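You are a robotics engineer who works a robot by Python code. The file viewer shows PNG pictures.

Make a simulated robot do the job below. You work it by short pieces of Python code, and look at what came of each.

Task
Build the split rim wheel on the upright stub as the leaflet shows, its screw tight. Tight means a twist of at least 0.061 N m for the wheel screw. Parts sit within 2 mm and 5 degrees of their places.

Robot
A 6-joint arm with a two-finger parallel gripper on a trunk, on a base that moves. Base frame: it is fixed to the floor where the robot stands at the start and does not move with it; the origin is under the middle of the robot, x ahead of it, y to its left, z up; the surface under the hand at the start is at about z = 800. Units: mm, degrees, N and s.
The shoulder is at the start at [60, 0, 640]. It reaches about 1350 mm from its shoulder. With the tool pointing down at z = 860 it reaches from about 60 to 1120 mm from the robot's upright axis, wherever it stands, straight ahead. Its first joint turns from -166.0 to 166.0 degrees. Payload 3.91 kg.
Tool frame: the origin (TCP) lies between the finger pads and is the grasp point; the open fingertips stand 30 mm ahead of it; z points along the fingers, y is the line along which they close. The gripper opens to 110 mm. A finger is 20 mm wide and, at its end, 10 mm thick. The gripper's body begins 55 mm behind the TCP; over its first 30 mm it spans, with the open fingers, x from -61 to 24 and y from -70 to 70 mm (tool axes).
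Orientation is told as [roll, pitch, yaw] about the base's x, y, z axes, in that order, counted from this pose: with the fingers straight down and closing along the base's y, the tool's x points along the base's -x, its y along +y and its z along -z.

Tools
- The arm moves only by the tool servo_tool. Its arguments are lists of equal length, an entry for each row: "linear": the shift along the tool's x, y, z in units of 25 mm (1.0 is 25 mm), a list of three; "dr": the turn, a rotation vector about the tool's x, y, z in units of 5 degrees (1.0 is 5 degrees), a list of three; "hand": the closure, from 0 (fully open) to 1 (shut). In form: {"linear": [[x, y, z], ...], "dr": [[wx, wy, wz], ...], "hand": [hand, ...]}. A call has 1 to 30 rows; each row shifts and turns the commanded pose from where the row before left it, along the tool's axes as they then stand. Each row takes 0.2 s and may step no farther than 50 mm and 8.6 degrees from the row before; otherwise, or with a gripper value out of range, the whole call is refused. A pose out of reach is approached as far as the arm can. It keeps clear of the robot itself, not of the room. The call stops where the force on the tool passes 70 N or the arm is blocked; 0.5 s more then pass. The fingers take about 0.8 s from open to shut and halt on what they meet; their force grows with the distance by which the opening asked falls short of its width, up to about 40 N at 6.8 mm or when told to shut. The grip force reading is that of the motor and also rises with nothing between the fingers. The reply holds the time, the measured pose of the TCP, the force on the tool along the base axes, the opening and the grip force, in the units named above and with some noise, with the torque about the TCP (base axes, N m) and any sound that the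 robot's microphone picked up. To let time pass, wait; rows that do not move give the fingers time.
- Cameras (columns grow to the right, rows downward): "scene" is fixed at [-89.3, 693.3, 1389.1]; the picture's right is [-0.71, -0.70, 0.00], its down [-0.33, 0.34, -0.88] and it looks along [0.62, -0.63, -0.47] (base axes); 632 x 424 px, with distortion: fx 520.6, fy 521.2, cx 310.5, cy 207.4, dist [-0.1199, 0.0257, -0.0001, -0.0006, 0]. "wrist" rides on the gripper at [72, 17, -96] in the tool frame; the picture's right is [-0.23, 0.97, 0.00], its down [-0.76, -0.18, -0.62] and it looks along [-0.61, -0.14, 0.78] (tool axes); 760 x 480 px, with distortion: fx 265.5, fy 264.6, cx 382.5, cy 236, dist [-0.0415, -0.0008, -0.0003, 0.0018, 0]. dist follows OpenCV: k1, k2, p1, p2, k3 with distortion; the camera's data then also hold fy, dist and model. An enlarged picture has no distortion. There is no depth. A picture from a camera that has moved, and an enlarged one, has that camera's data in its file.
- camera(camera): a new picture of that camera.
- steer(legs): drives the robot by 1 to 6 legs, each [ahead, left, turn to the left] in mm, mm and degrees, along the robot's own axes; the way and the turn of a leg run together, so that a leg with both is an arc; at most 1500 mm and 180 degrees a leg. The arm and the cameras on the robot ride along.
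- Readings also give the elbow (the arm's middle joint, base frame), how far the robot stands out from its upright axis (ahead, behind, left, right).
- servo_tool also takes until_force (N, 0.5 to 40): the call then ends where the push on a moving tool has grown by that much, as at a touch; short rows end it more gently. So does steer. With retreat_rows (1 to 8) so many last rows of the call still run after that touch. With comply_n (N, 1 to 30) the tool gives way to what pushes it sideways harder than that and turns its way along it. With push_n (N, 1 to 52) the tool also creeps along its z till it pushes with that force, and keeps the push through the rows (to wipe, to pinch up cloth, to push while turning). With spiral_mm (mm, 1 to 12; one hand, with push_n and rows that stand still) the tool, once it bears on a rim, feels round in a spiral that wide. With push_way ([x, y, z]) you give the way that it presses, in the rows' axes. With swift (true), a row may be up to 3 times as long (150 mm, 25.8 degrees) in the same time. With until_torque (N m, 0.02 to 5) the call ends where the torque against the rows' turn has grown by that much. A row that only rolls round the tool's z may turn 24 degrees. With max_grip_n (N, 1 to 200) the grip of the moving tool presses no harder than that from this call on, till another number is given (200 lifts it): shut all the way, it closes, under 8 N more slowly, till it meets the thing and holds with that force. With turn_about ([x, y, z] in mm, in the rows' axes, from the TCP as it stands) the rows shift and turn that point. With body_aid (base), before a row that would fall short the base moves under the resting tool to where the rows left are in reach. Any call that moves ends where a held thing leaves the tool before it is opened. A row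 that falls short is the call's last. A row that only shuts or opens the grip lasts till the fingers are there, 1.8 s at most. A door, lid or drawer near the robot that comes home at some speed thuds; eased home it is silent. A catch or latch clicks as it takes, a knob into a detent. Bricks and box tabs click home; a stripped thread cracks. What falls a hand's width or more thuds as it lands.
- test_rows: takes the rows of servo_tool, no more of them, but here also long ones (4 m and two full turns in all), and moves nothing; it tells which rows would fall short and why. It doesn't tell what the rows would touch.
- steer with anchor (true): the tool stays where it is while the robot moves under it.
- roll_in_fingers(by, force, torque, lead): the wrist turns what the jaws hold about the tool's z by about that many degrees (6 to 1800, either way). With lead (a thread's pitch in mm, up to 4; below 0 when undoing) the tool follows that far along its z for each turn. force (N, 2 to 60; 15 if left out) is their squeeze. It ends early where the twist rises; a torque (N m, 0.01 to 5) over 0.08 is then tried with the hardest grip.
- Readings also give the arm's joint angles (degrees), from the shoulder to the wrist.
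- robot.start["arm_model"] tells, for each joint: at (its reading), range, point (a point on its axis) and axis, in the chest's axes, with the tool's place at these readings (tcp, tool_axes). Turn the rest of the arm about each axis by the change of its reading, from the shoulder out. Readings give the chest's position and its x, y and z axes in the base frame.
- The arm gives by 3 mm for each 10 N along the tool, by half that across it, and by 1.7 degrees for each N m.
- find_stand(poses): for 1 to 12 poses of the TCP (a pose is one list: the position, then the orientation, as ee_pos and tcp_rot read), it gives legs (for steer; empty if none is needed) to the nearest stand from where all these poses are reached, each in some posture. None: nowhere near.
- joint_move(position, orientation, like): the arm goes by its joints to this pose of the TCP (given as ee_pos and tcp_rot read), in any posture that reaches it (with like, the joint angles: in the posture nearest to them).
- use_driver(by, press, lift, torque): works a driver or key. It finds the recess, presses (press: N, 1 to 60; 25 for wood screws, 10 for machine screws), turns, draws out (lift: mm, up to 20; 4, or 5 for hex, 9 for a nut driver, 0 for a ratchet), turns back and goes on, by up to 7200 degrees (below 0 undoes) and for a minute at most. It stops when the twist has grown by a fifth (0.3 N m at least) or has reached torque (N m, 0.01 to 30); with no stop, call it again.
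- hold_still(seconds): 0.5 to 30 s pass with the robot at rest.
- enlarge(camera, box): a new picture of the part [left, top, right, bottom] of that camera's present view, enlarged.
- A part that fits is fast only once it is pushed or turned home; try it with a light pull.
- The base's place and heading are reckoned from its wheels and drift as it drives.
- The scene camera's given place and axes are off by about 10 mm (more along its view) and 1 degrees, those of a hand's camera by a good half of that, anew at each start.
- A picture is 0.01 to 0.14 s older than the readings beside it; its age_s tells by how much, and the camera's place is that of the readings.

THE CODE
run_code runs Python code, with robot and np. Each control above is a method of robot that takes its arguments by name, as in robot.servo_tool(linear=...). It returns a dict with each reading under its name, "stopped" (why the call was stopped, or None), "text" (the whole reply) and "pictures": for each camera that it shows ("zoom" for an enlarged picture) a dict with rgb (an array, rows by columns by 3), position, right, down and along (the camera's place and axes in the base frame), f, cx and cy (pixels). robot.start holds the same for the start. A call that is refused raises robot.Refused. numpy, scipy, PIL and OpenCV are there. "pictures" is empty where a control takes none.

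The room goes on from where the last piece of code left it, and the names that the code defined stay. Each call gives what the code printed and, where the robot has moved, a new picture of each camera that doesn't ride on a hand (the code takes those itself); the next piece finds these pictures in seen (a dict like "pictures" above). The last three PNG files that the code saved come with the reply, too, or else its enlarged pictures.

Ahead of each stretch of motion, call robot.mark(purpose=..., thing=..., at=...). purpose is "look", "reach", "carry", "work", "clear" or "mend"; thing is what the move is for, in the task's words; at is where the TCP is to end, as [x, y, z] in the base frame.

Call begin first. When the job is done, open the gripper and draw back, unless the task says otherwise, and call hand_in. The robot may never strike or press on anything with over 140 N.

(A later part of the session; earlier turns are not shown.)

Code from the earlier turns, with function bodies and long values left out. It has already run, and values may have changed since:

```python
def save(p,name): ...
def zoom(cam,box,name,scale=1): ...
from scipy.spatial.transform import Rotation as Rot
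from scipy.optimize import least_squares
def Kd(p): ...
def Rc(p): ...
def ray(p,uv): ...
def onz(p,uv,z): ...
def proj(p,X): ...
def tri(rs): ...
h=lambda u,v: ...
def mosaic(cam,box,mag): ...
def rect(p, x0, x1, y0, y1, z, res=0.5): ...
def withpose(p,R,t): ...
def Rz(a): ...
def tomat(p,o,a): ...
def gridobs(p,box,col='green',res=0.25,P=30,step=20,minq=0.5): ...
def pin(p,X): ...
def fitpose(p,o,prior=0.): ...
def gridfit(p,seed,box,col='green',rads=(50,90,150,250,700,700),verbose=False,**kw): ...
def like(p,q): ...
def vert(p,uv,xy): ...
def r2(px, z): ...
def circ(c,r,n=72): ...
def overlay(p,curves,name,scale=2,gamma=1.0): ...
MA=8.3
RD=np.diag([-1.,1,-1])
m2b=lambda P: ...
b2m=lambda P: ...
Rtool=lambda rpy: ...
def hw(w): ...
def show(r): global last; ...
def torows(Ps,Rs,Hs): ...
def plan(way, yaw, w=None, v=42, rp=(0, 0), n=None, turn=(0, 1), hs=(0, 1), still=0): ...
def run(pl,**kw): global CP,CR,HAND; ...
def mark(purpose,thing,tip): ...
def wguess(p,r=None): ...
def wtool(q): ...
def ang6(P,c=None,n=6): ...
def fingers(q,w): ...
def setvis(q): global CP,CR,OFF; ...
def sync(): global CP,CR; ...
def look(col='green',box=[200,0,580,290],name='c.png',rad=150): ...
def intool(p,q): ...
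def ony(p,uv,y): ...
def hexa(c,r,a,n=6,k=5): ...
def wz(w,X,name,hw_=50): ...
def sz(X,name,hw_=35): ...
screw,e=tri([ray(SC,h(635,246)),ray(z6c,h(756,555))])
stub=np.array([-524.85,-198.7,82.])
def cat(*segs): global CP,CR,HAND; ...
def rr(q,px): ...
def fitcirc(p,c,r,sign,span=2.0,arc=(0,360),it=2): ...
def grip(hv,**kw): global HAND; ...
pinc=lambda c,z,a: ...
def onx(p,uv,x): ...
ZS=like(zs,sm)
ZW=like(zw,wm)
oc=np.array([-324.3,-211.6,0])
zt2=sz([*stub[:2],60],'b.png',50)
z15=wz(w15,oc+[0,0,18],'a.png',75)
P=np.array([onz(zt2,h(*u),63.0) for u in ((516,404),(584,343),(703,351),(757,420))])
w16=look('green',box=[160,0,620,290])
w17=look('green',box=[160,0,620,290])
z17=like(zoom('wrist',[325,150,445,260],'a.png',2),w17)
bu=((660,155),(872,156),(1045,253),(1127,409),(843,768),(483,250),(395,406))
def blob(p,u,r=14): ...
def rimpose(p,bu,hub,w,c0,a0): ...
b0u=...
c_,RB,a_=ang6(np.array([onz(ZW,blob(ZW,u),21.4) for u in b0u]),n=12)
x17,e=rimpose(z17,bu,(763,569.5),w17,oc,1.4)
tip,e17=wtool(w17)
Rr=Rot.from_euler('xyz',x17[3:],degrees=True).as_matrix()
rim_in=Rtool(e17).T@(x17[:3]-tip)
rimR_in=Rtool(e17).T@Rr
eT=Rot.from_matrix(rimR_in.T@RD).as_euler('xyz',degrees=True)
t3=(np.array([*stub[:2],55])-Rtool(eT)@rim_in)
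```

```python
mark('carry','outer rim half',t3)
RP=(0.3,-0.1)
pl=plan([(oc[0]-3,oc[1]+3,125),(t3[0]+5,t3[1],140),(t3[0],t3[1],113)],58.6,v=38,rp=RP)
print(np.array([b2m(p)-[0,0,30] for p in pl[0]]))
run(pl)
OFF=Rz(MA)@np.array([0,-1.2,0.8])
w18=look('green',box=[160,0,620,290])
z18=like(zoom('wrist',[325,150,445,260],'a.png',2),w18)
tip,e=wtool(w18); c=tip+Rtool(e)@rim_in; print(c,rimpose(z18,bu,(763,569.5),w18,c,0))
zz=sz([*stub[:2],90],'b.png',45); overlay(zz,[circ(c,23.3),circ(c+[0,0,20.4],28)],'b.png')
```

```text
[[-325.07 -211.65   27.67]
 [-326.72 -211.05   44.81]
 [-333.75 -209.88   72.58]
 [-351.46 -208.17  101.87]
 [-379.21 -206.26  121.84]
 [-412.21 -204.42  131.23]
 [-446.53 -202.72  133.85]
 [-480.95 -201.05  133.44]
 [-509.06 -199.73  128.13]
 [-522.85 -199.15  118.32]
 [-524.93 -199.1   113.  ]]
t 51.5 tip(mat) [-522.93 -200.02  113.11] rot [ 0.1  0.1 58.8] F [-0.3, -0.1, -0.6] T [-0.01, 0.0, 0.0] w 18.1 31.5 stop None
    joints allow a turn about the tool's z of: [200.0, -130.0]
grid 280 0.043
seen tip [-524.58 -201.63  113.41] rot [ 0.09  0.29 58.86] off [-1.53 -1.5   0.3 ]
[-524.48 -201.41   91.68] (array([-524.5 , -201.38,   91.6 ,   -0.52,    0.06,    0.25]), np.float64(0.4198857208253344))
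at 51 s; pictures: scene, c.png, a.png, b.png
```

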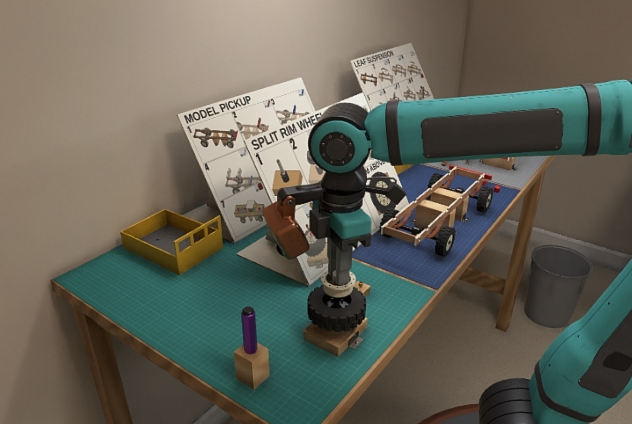

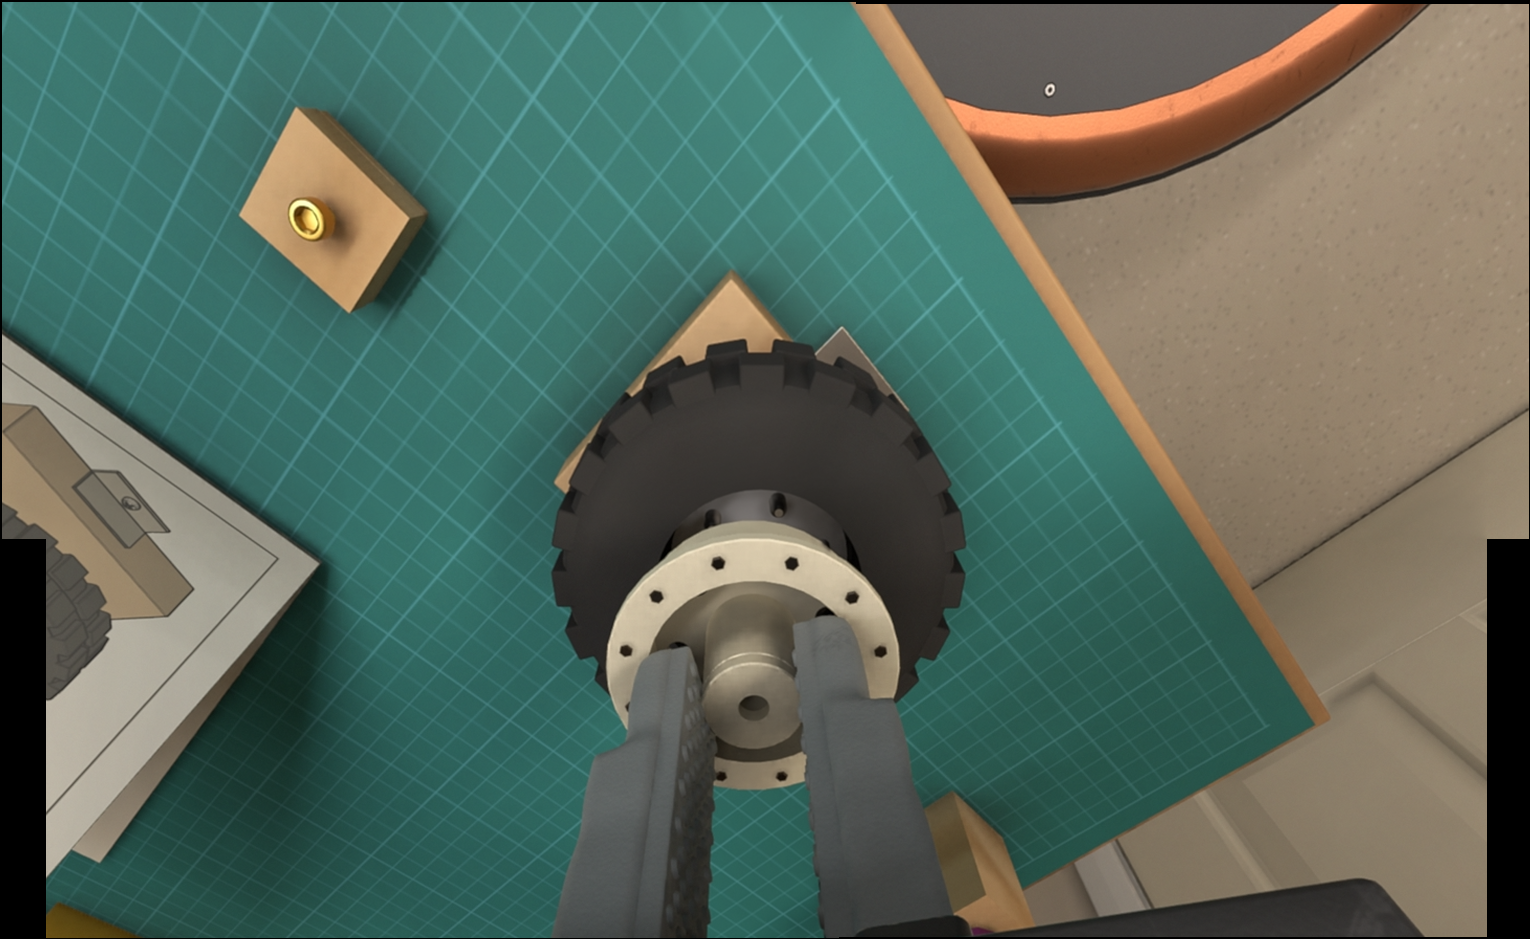

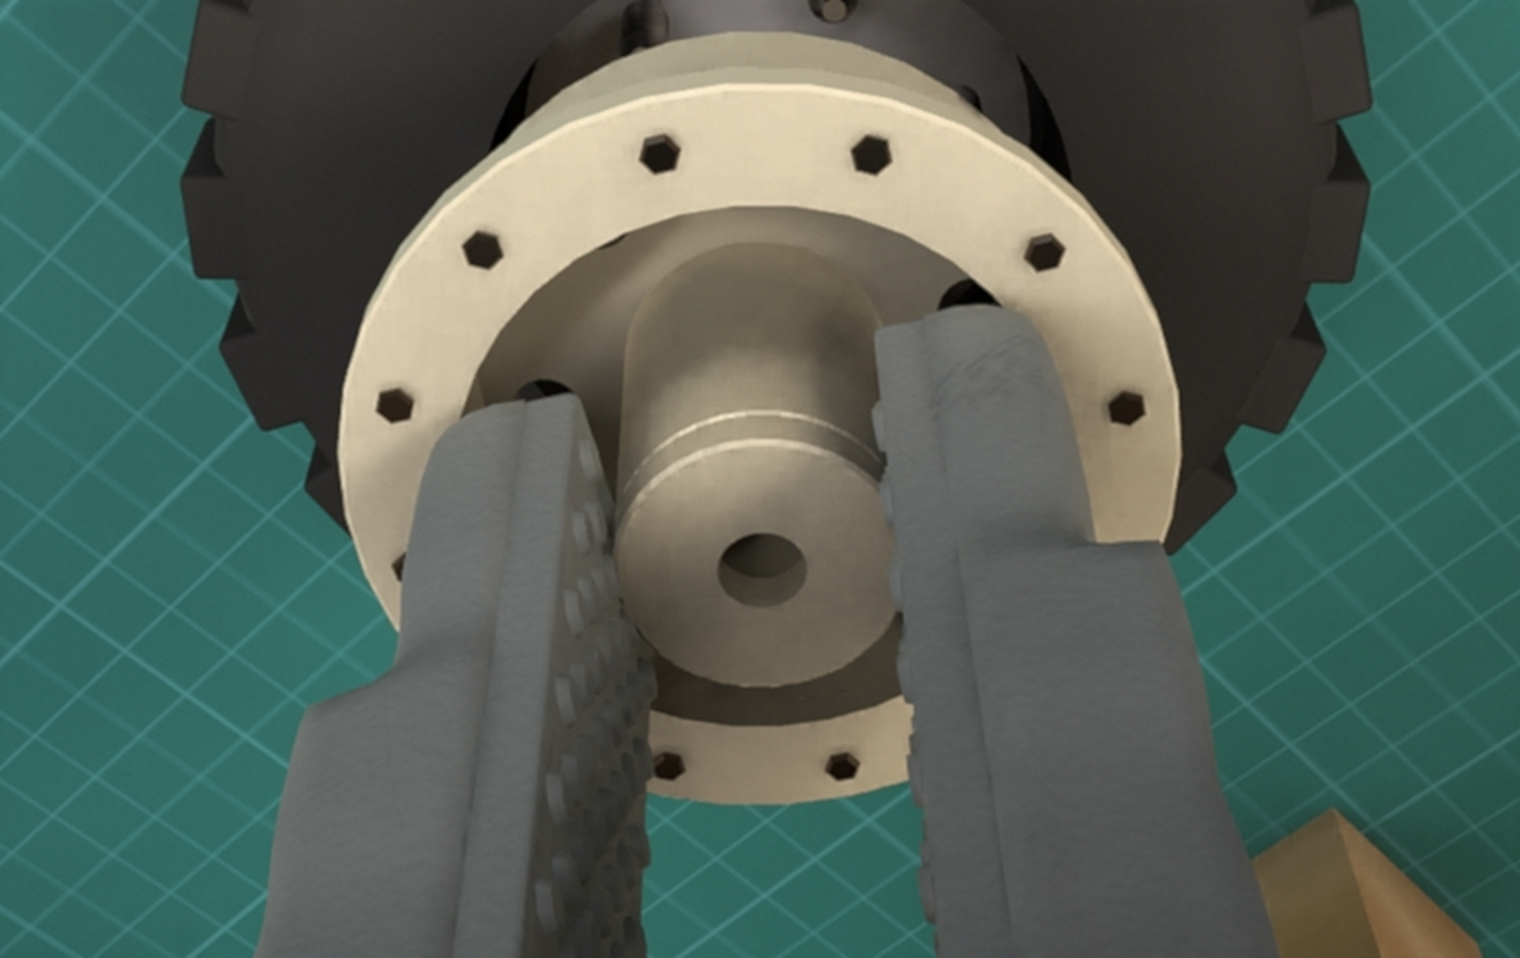

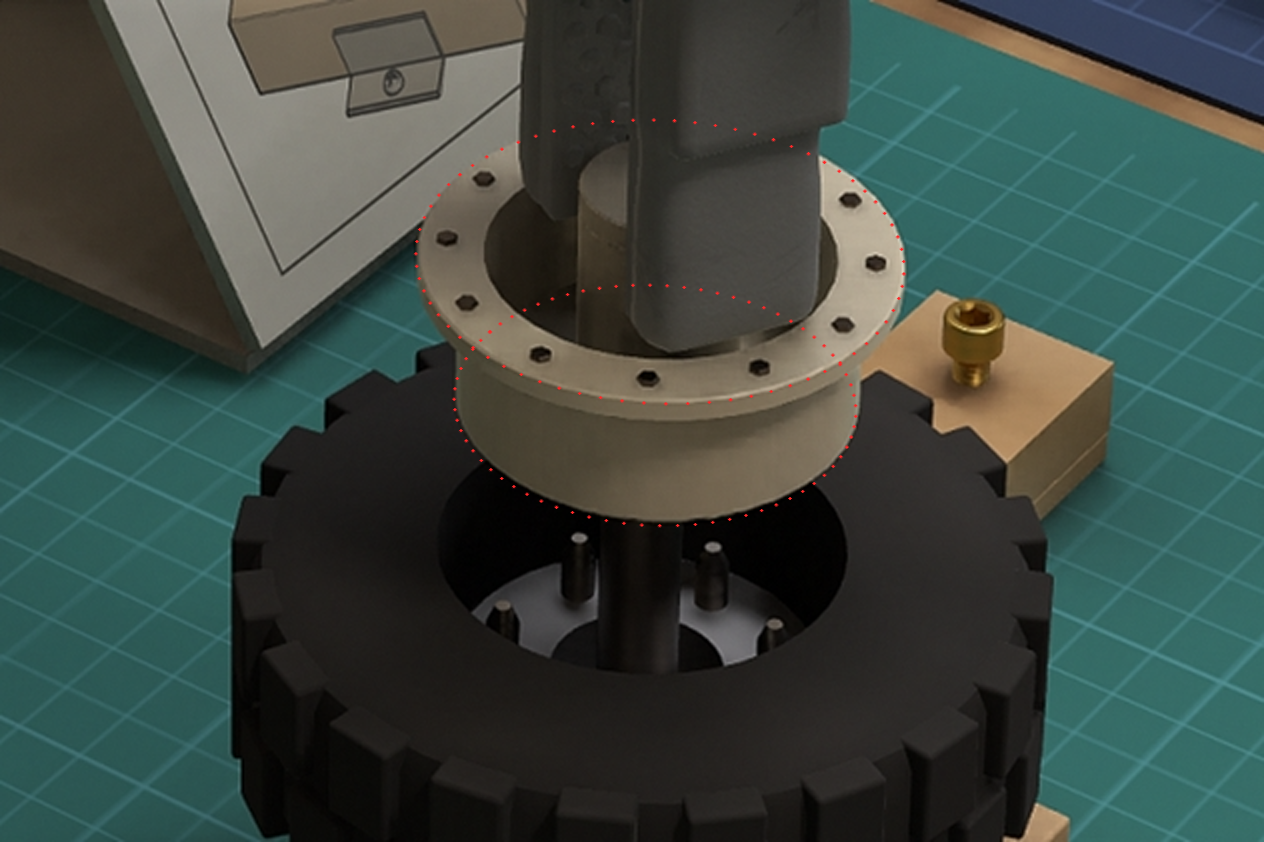

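```python
run(plan([tip+[-.25,1.8,-4],tip+[-.25,1.8,-7.2]],58.75,v=3,rp=(0.2,0.1)))
def rimlook():
    global tip,e,c
    w=look('green',box=[160,0,620,290]); tip,e=wtool(w); c=tip+Rtool(e)@rim_in; print('rim',c); return w
w19=rimlook()
```

```text
t 52.6 tip(mat) [-525.29 -199.57  104.61] rot [ 0.4 -0.4 58.7] F [0.2, 0.5, -0.9] T [0.03, -0.01, 0.03] w 18.1 32.1 stop None
    joints allow a turn about the tool's z of: [200.0, -130.0]
grid 274 0.038
seen tip [-525.3  -199.59  105.57] rot [ 0.41 -0.34 58.87] off [ 0.09 -0.28  0.96]
rim [-525.18 -199.1    83.84]
at 53 s; pictures: scene, c.png
```

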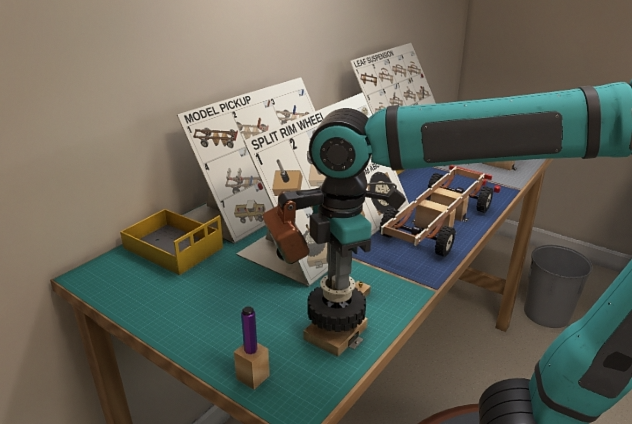

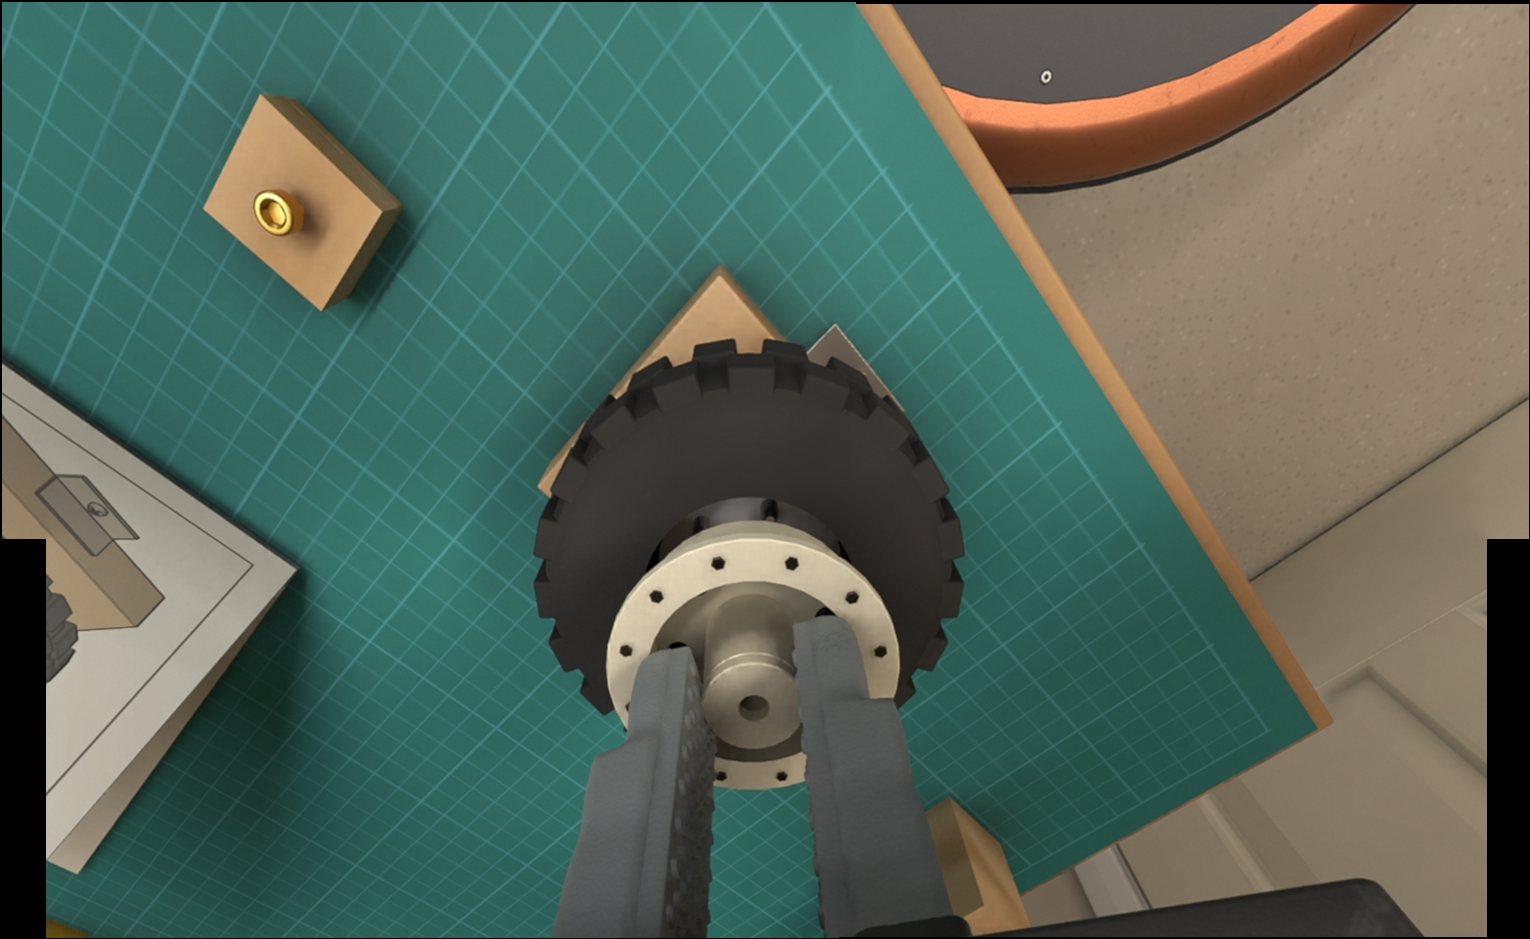

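```python
run(plan([tip+[.25,.1,-2],(tip[0]+.25,tip[1]+.1,73.7)],58.75,v=2.5,rp=(0.38,-0.25)),until_force=8)
w20=rimlook()
z20=like(zoom('wrist',[325,150,445,260],'a.png',2),w20); print(rimpose(z20,bu,(763,569.5),w20,c,0))
zz=sz([*stub[:2],70],'b.png',45)
```

```text
t 56.4 tip(mat) [-524.37 -198.8    76.71] rot [ 0.2 -0.4 58.9] F [-0.1, 0.2, 0.6] T [0.01, 0.04, 0.02] w 18.1 32.2 stop stopped in row 16: the force on the tool changed by as much as was asked; the commanded pose now lies on the row's line, as far along as the tool got
    joints allow a turn about the tool's z of: [200.0, -130.0]
    stopped in row 16: the force on the tool changed by as much as was asked; the commanded pose now lies on the row's line, as far along as the tool got
grid 236 0.039
seen tip [-524.34 -198.93   76.83] rot [ 0.26 -0.22 58.83] off [ 0.08 -0.3   0.12]
rim [-524.2  -198.51   55.1 ]
(array([-523.78, -197.61,   55.4 ,    1.92,   -1.18,    0.49]), np.float64(1.6334565390371836))
at 56 s; pictures: scene, c.png, a.png, b.png
```

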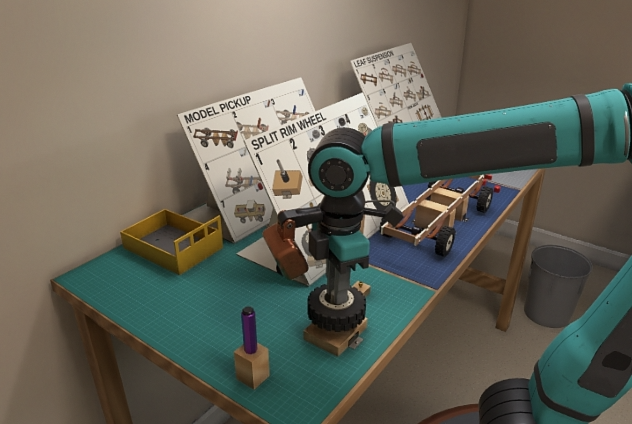

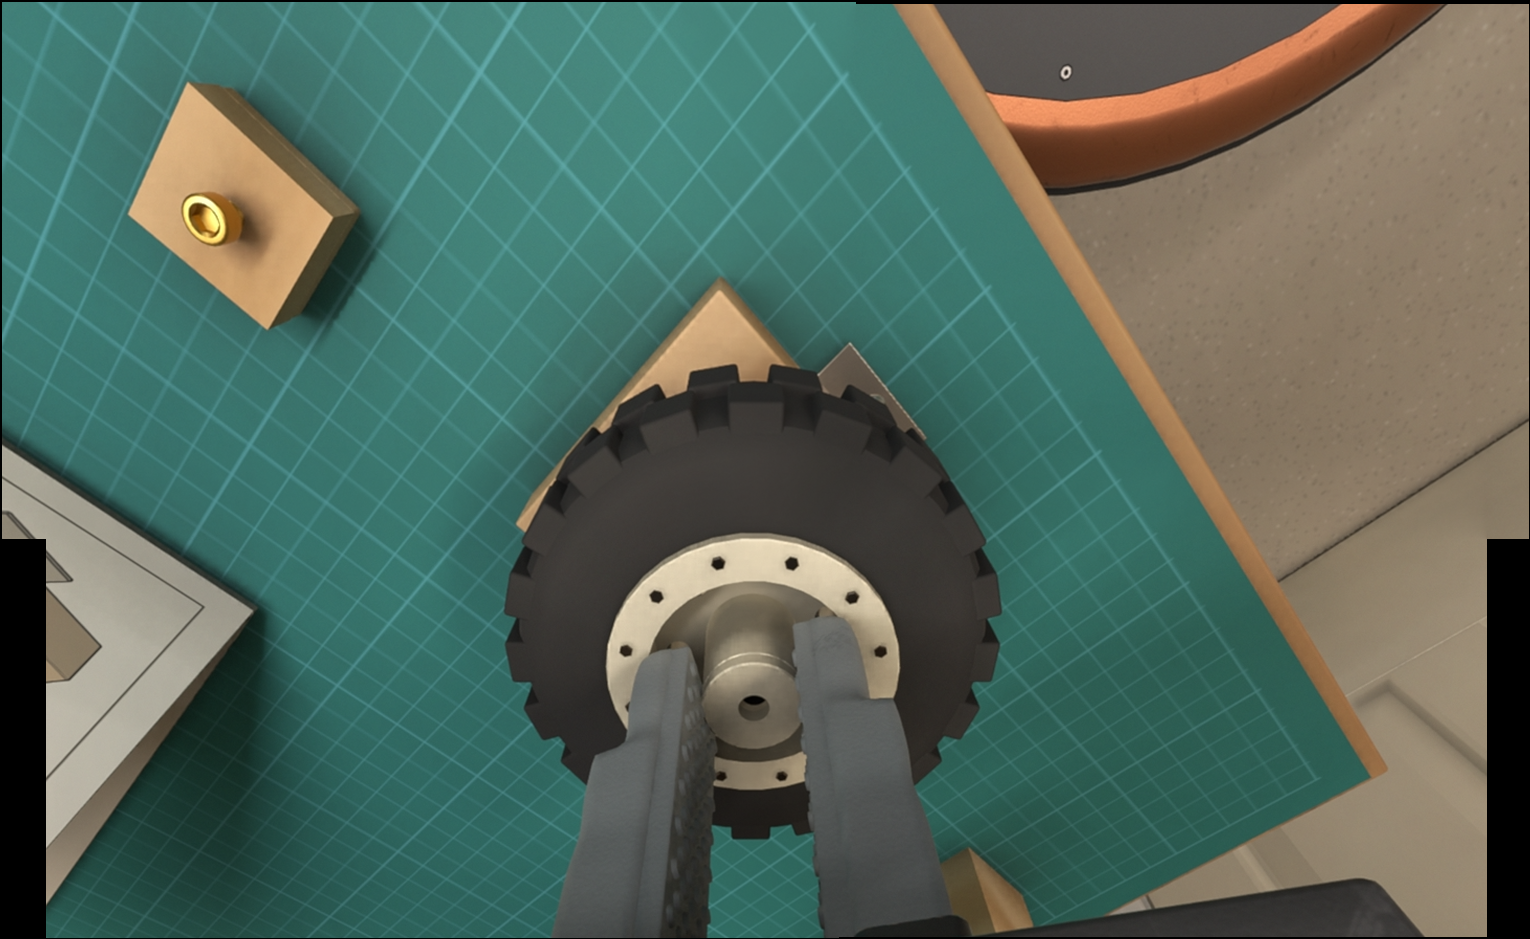

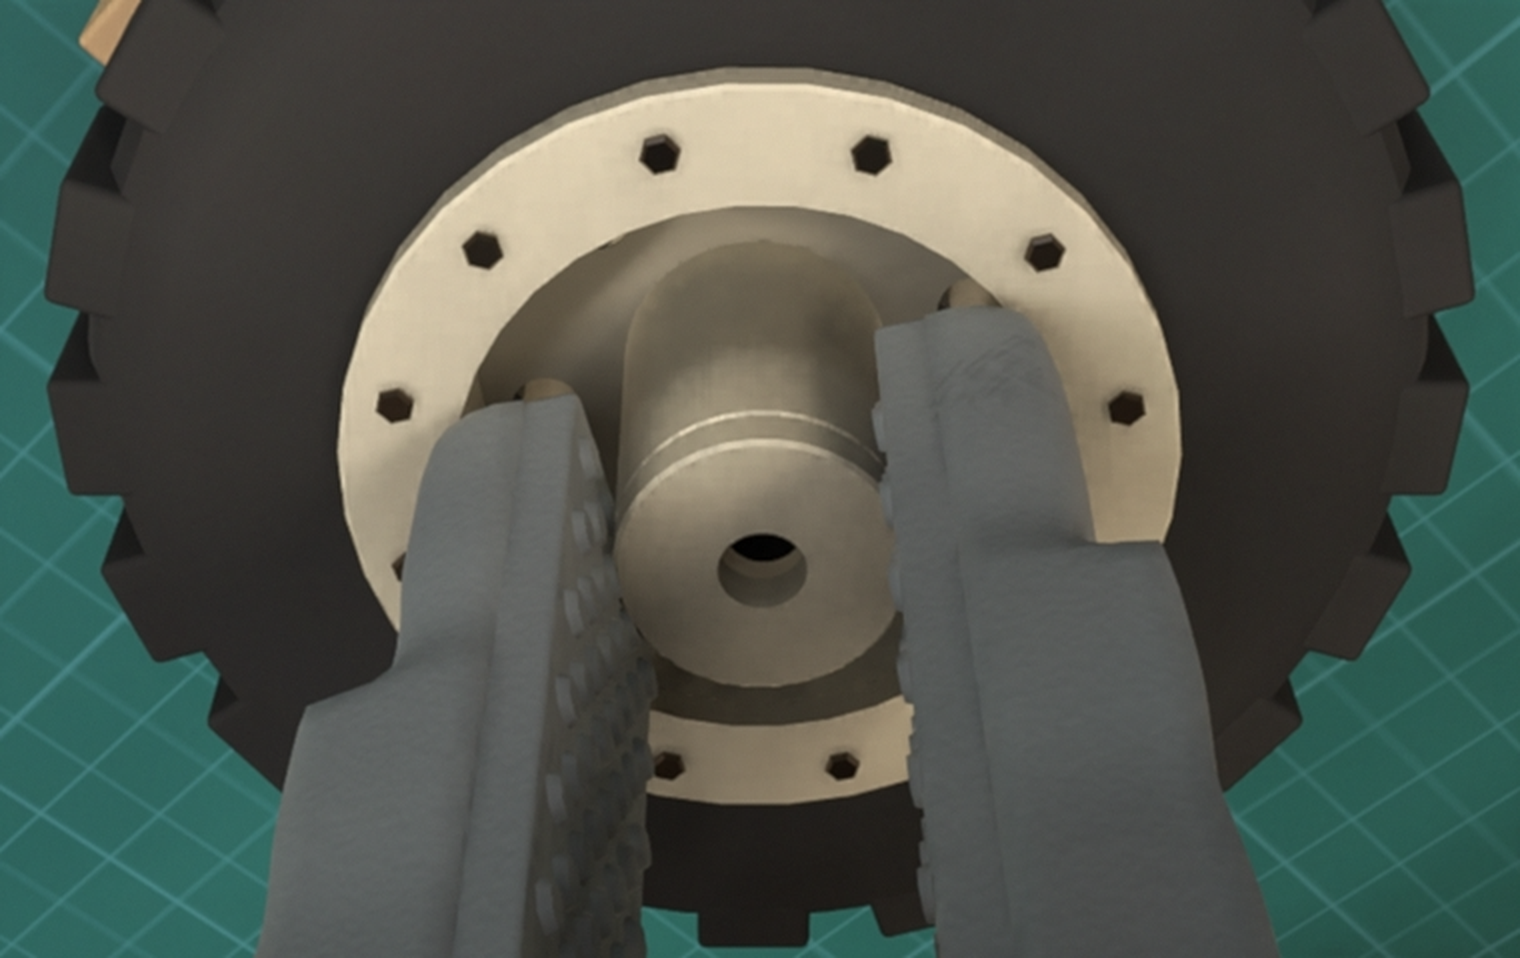

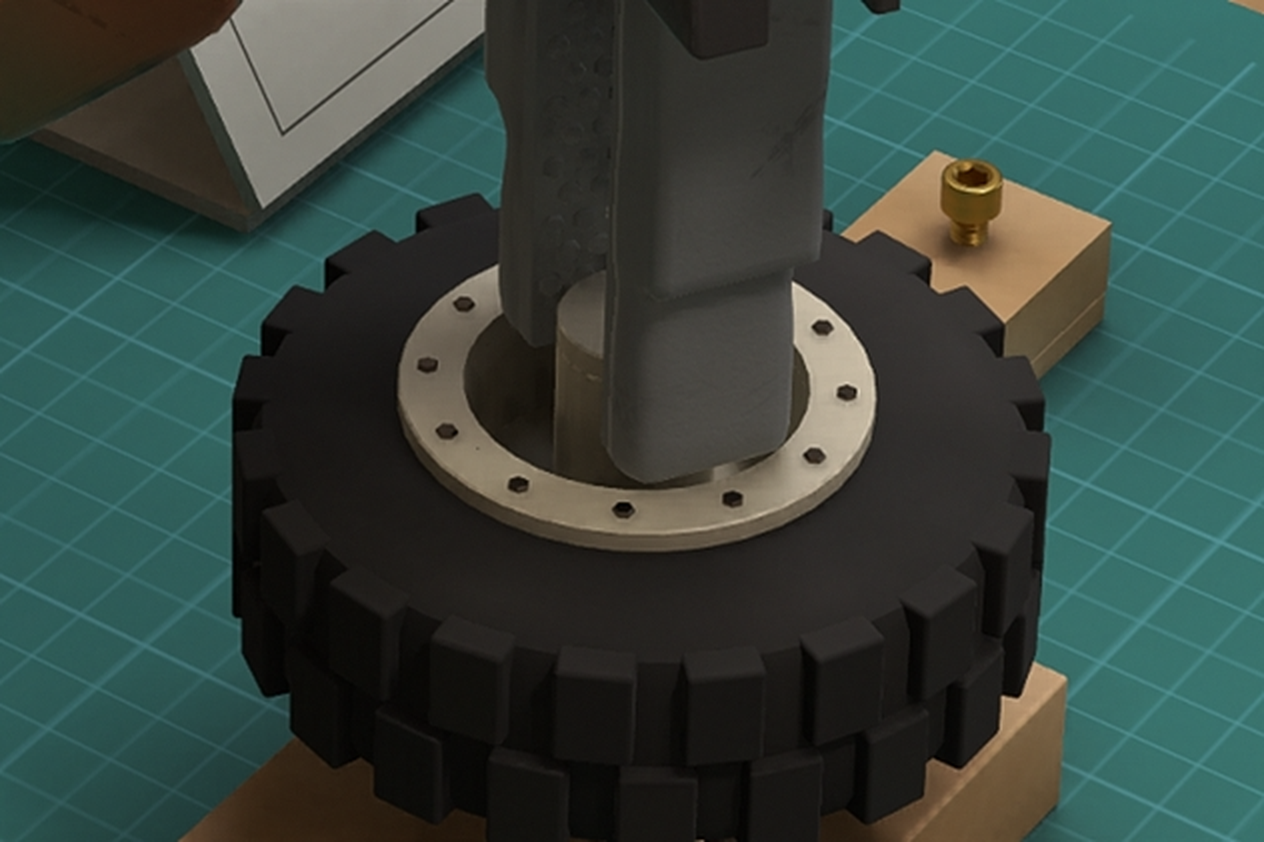

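```python
print('hub hole',fitcirc(z20,[*stub[:2],85.7],2.85,1,span=1.0), 'stub hole',fitcirc(z20,[*stub[:2],82],2.5,1,span=.5,arc=(20,110)))
mark('clear','outer rim half',tip+[0,0,1])
run(plan([tip+[0,0,.8]],e[2],w=30,n=2,hs=(0,.01),rp=(e[0],e[1])))
mark('reach','wheel screw',(screw[0],screw[1],21.3))
pl=plan([(*tip[:2],112),(screw[0],screw[1]-2,118),(screw[0],screw[1],38)],15,w=22,v=30,hs=(0.3,.6),turn=(.1,.75))
print(np.c_[np.array([b2m(p)-[0,0,30] for p in pl[0]]),110*(1-pl[2])])
run(pl)
w21=look('green',box=[160,0,620,290])
zh=sz([*stub[:2],72],'b.png',30)
```

```text
hub hole (array([-524.12, -198.37,   85.7 ]), np.float64(2.8), 0.024) stub hole (array([-524.7, -198.7,   82. ]), np.float64(2.33), 0.012)
t 56.9 tip(mat) [-524.86 -198.72   76.91] rot [ 0.3 -0.4 58.9] F [0.2, 0.2, -0.1] T [0.01, -0.02, 0.02] w 30.0 0.2 stop None
    joints allow a turn about the tool's z of: [200.0, -130.0]
[[-524.31 -199.1    81.22   30.  ]
 [-523.72 -202.02   91.52   30.  ]
 [-521.27 -214.19  104.18   30.  ]
 [-517.3  -233.91  111.71   30.  ]
 [-513.08 -254.83  114.69   27.63]
 [-508.83 -275.92  114.17   24.67]
 [-504.85 -295.46  106.44   22.  ]
 [-501.97 -309.35   90.45   22.  ]
 [-500.45 -316.35   70.19   22.  ]
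 [-499.92 -318.53   52.37   22.  ]
 [-499.82 -318.77   41.59   22.  ]
 [-499.81 -318.71   38.     22.  ]]
t 59.8 tip(mat) [-499.79 -318.5    37.51] rot [-0.2  0.  14.7] F [-0.5, -0.8, -0.6] T [-0.01, -0.02, -0.01] w 21.9 0.1 stop None
    joints allow a turn about the tool's z of: [180.0, -160.0]
grid 134 0.04
seen tip [-499.24 -320.12   37.33] rot [-0.15  0.09 14.65] off [ 0.58 -1.53 -0.18]
at 60 s; pictures: scene, c.png, b.png
```

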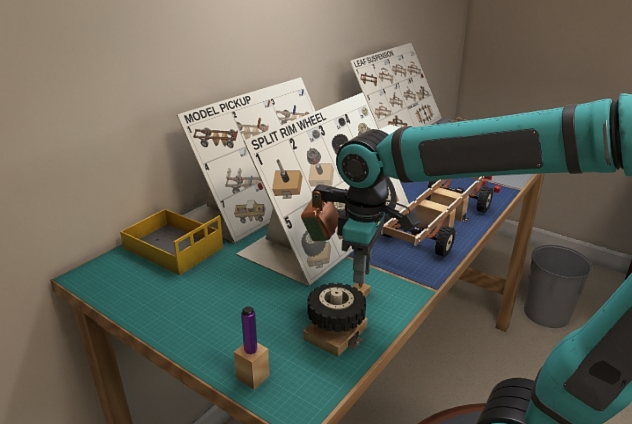

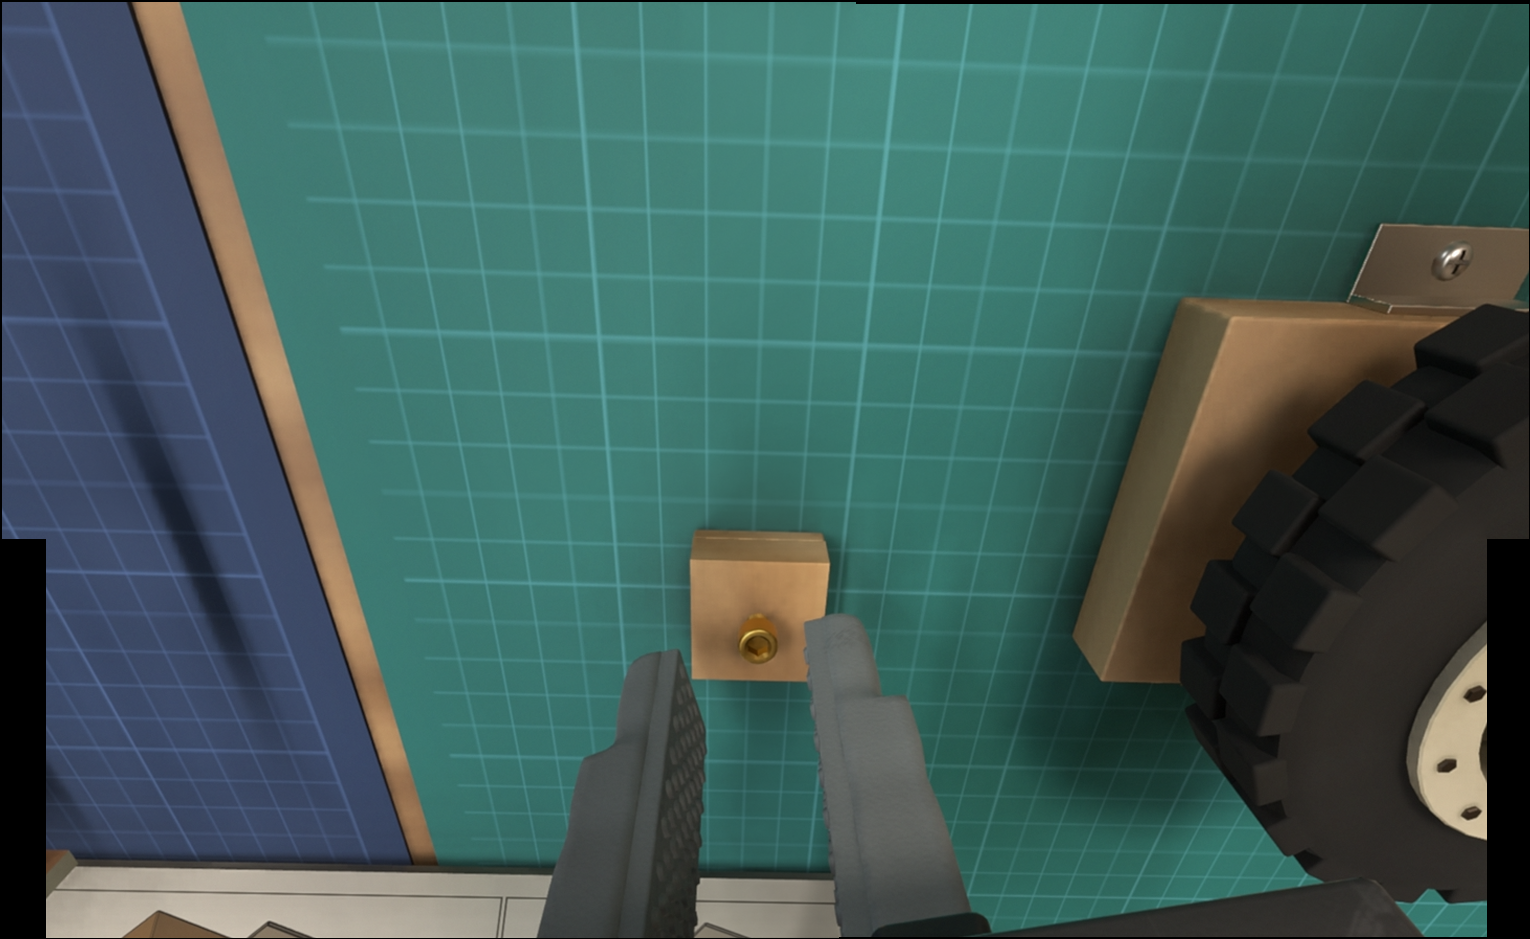

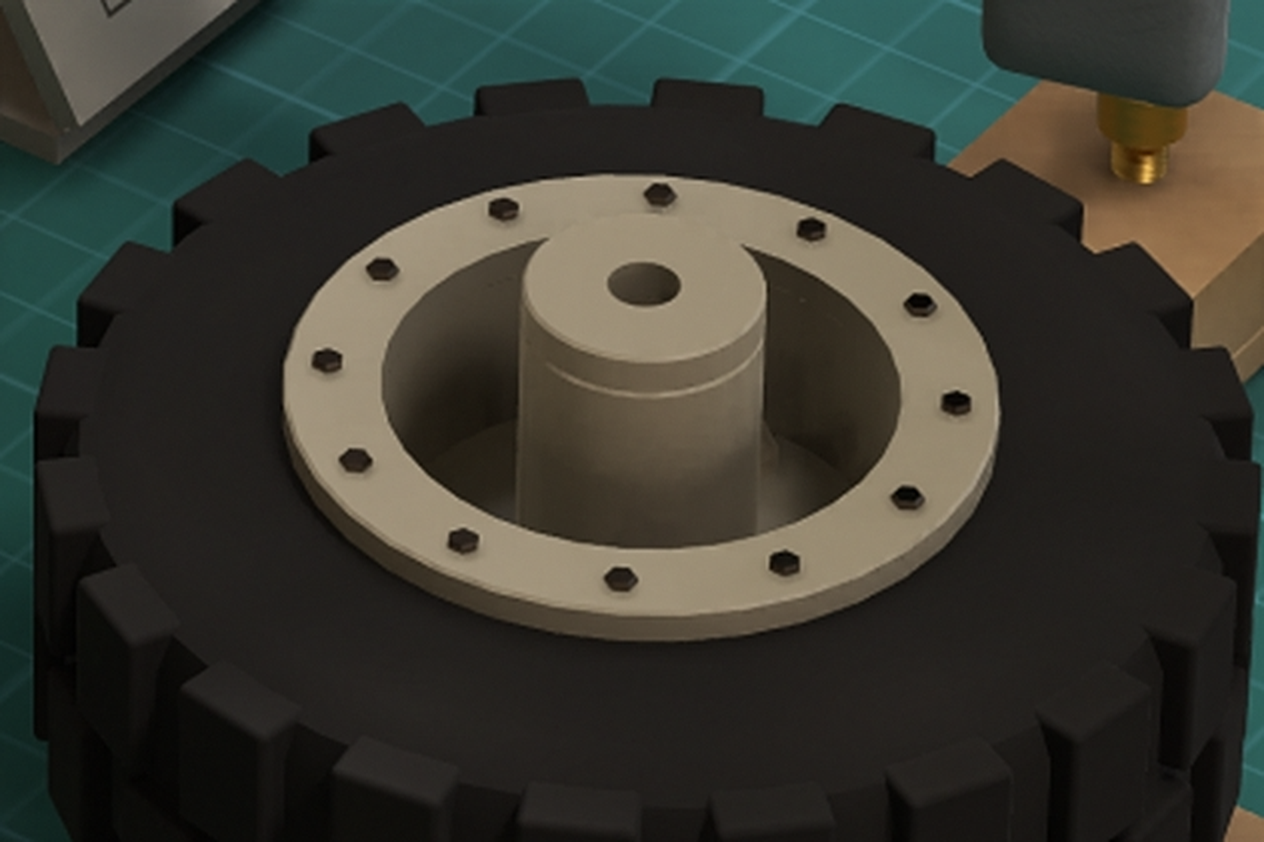

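```python
print('hub',fitcirc(zh,[*stub[:2],85.7],2.85,1,span=1.2))
zq=wz(w21,screw,'a.png',25); 
tip,e=wtool(w21); tt=tip[:2]+0.7*(screw[:2]-tip[:2])
run(plan([(*tt,31),(*tt,20.7)],14.8,w=16,v=5,rp=(-0.05,0.03)))
w22=look('green',box=[160,0,620,290])
zq2=wz(w22,screw,'b.png',35)
```

```text
hub (array([-524.32, -198.76,   85.7 ]), np.float64(2.8), 0.007)
t 61.4 tip(mat) [-501.55 -316.72   19.61] rot [ 0.   0.1 14.7] F [-0.1, -0.1, 0.2] T [-0.01, -0.04, -0.03] w 16.0 0.1 stop None
    joints allow a turn about the tool's z of: [180.0, -160.0]
grid 119 0.038
seen tip [-501.21 -317.93   20.59] rot [-0.13  0.21 14.68] off [ 0.43 -1.11  0.98]
at 61 s; pictures: scene, a.png, c.png, b.png
```

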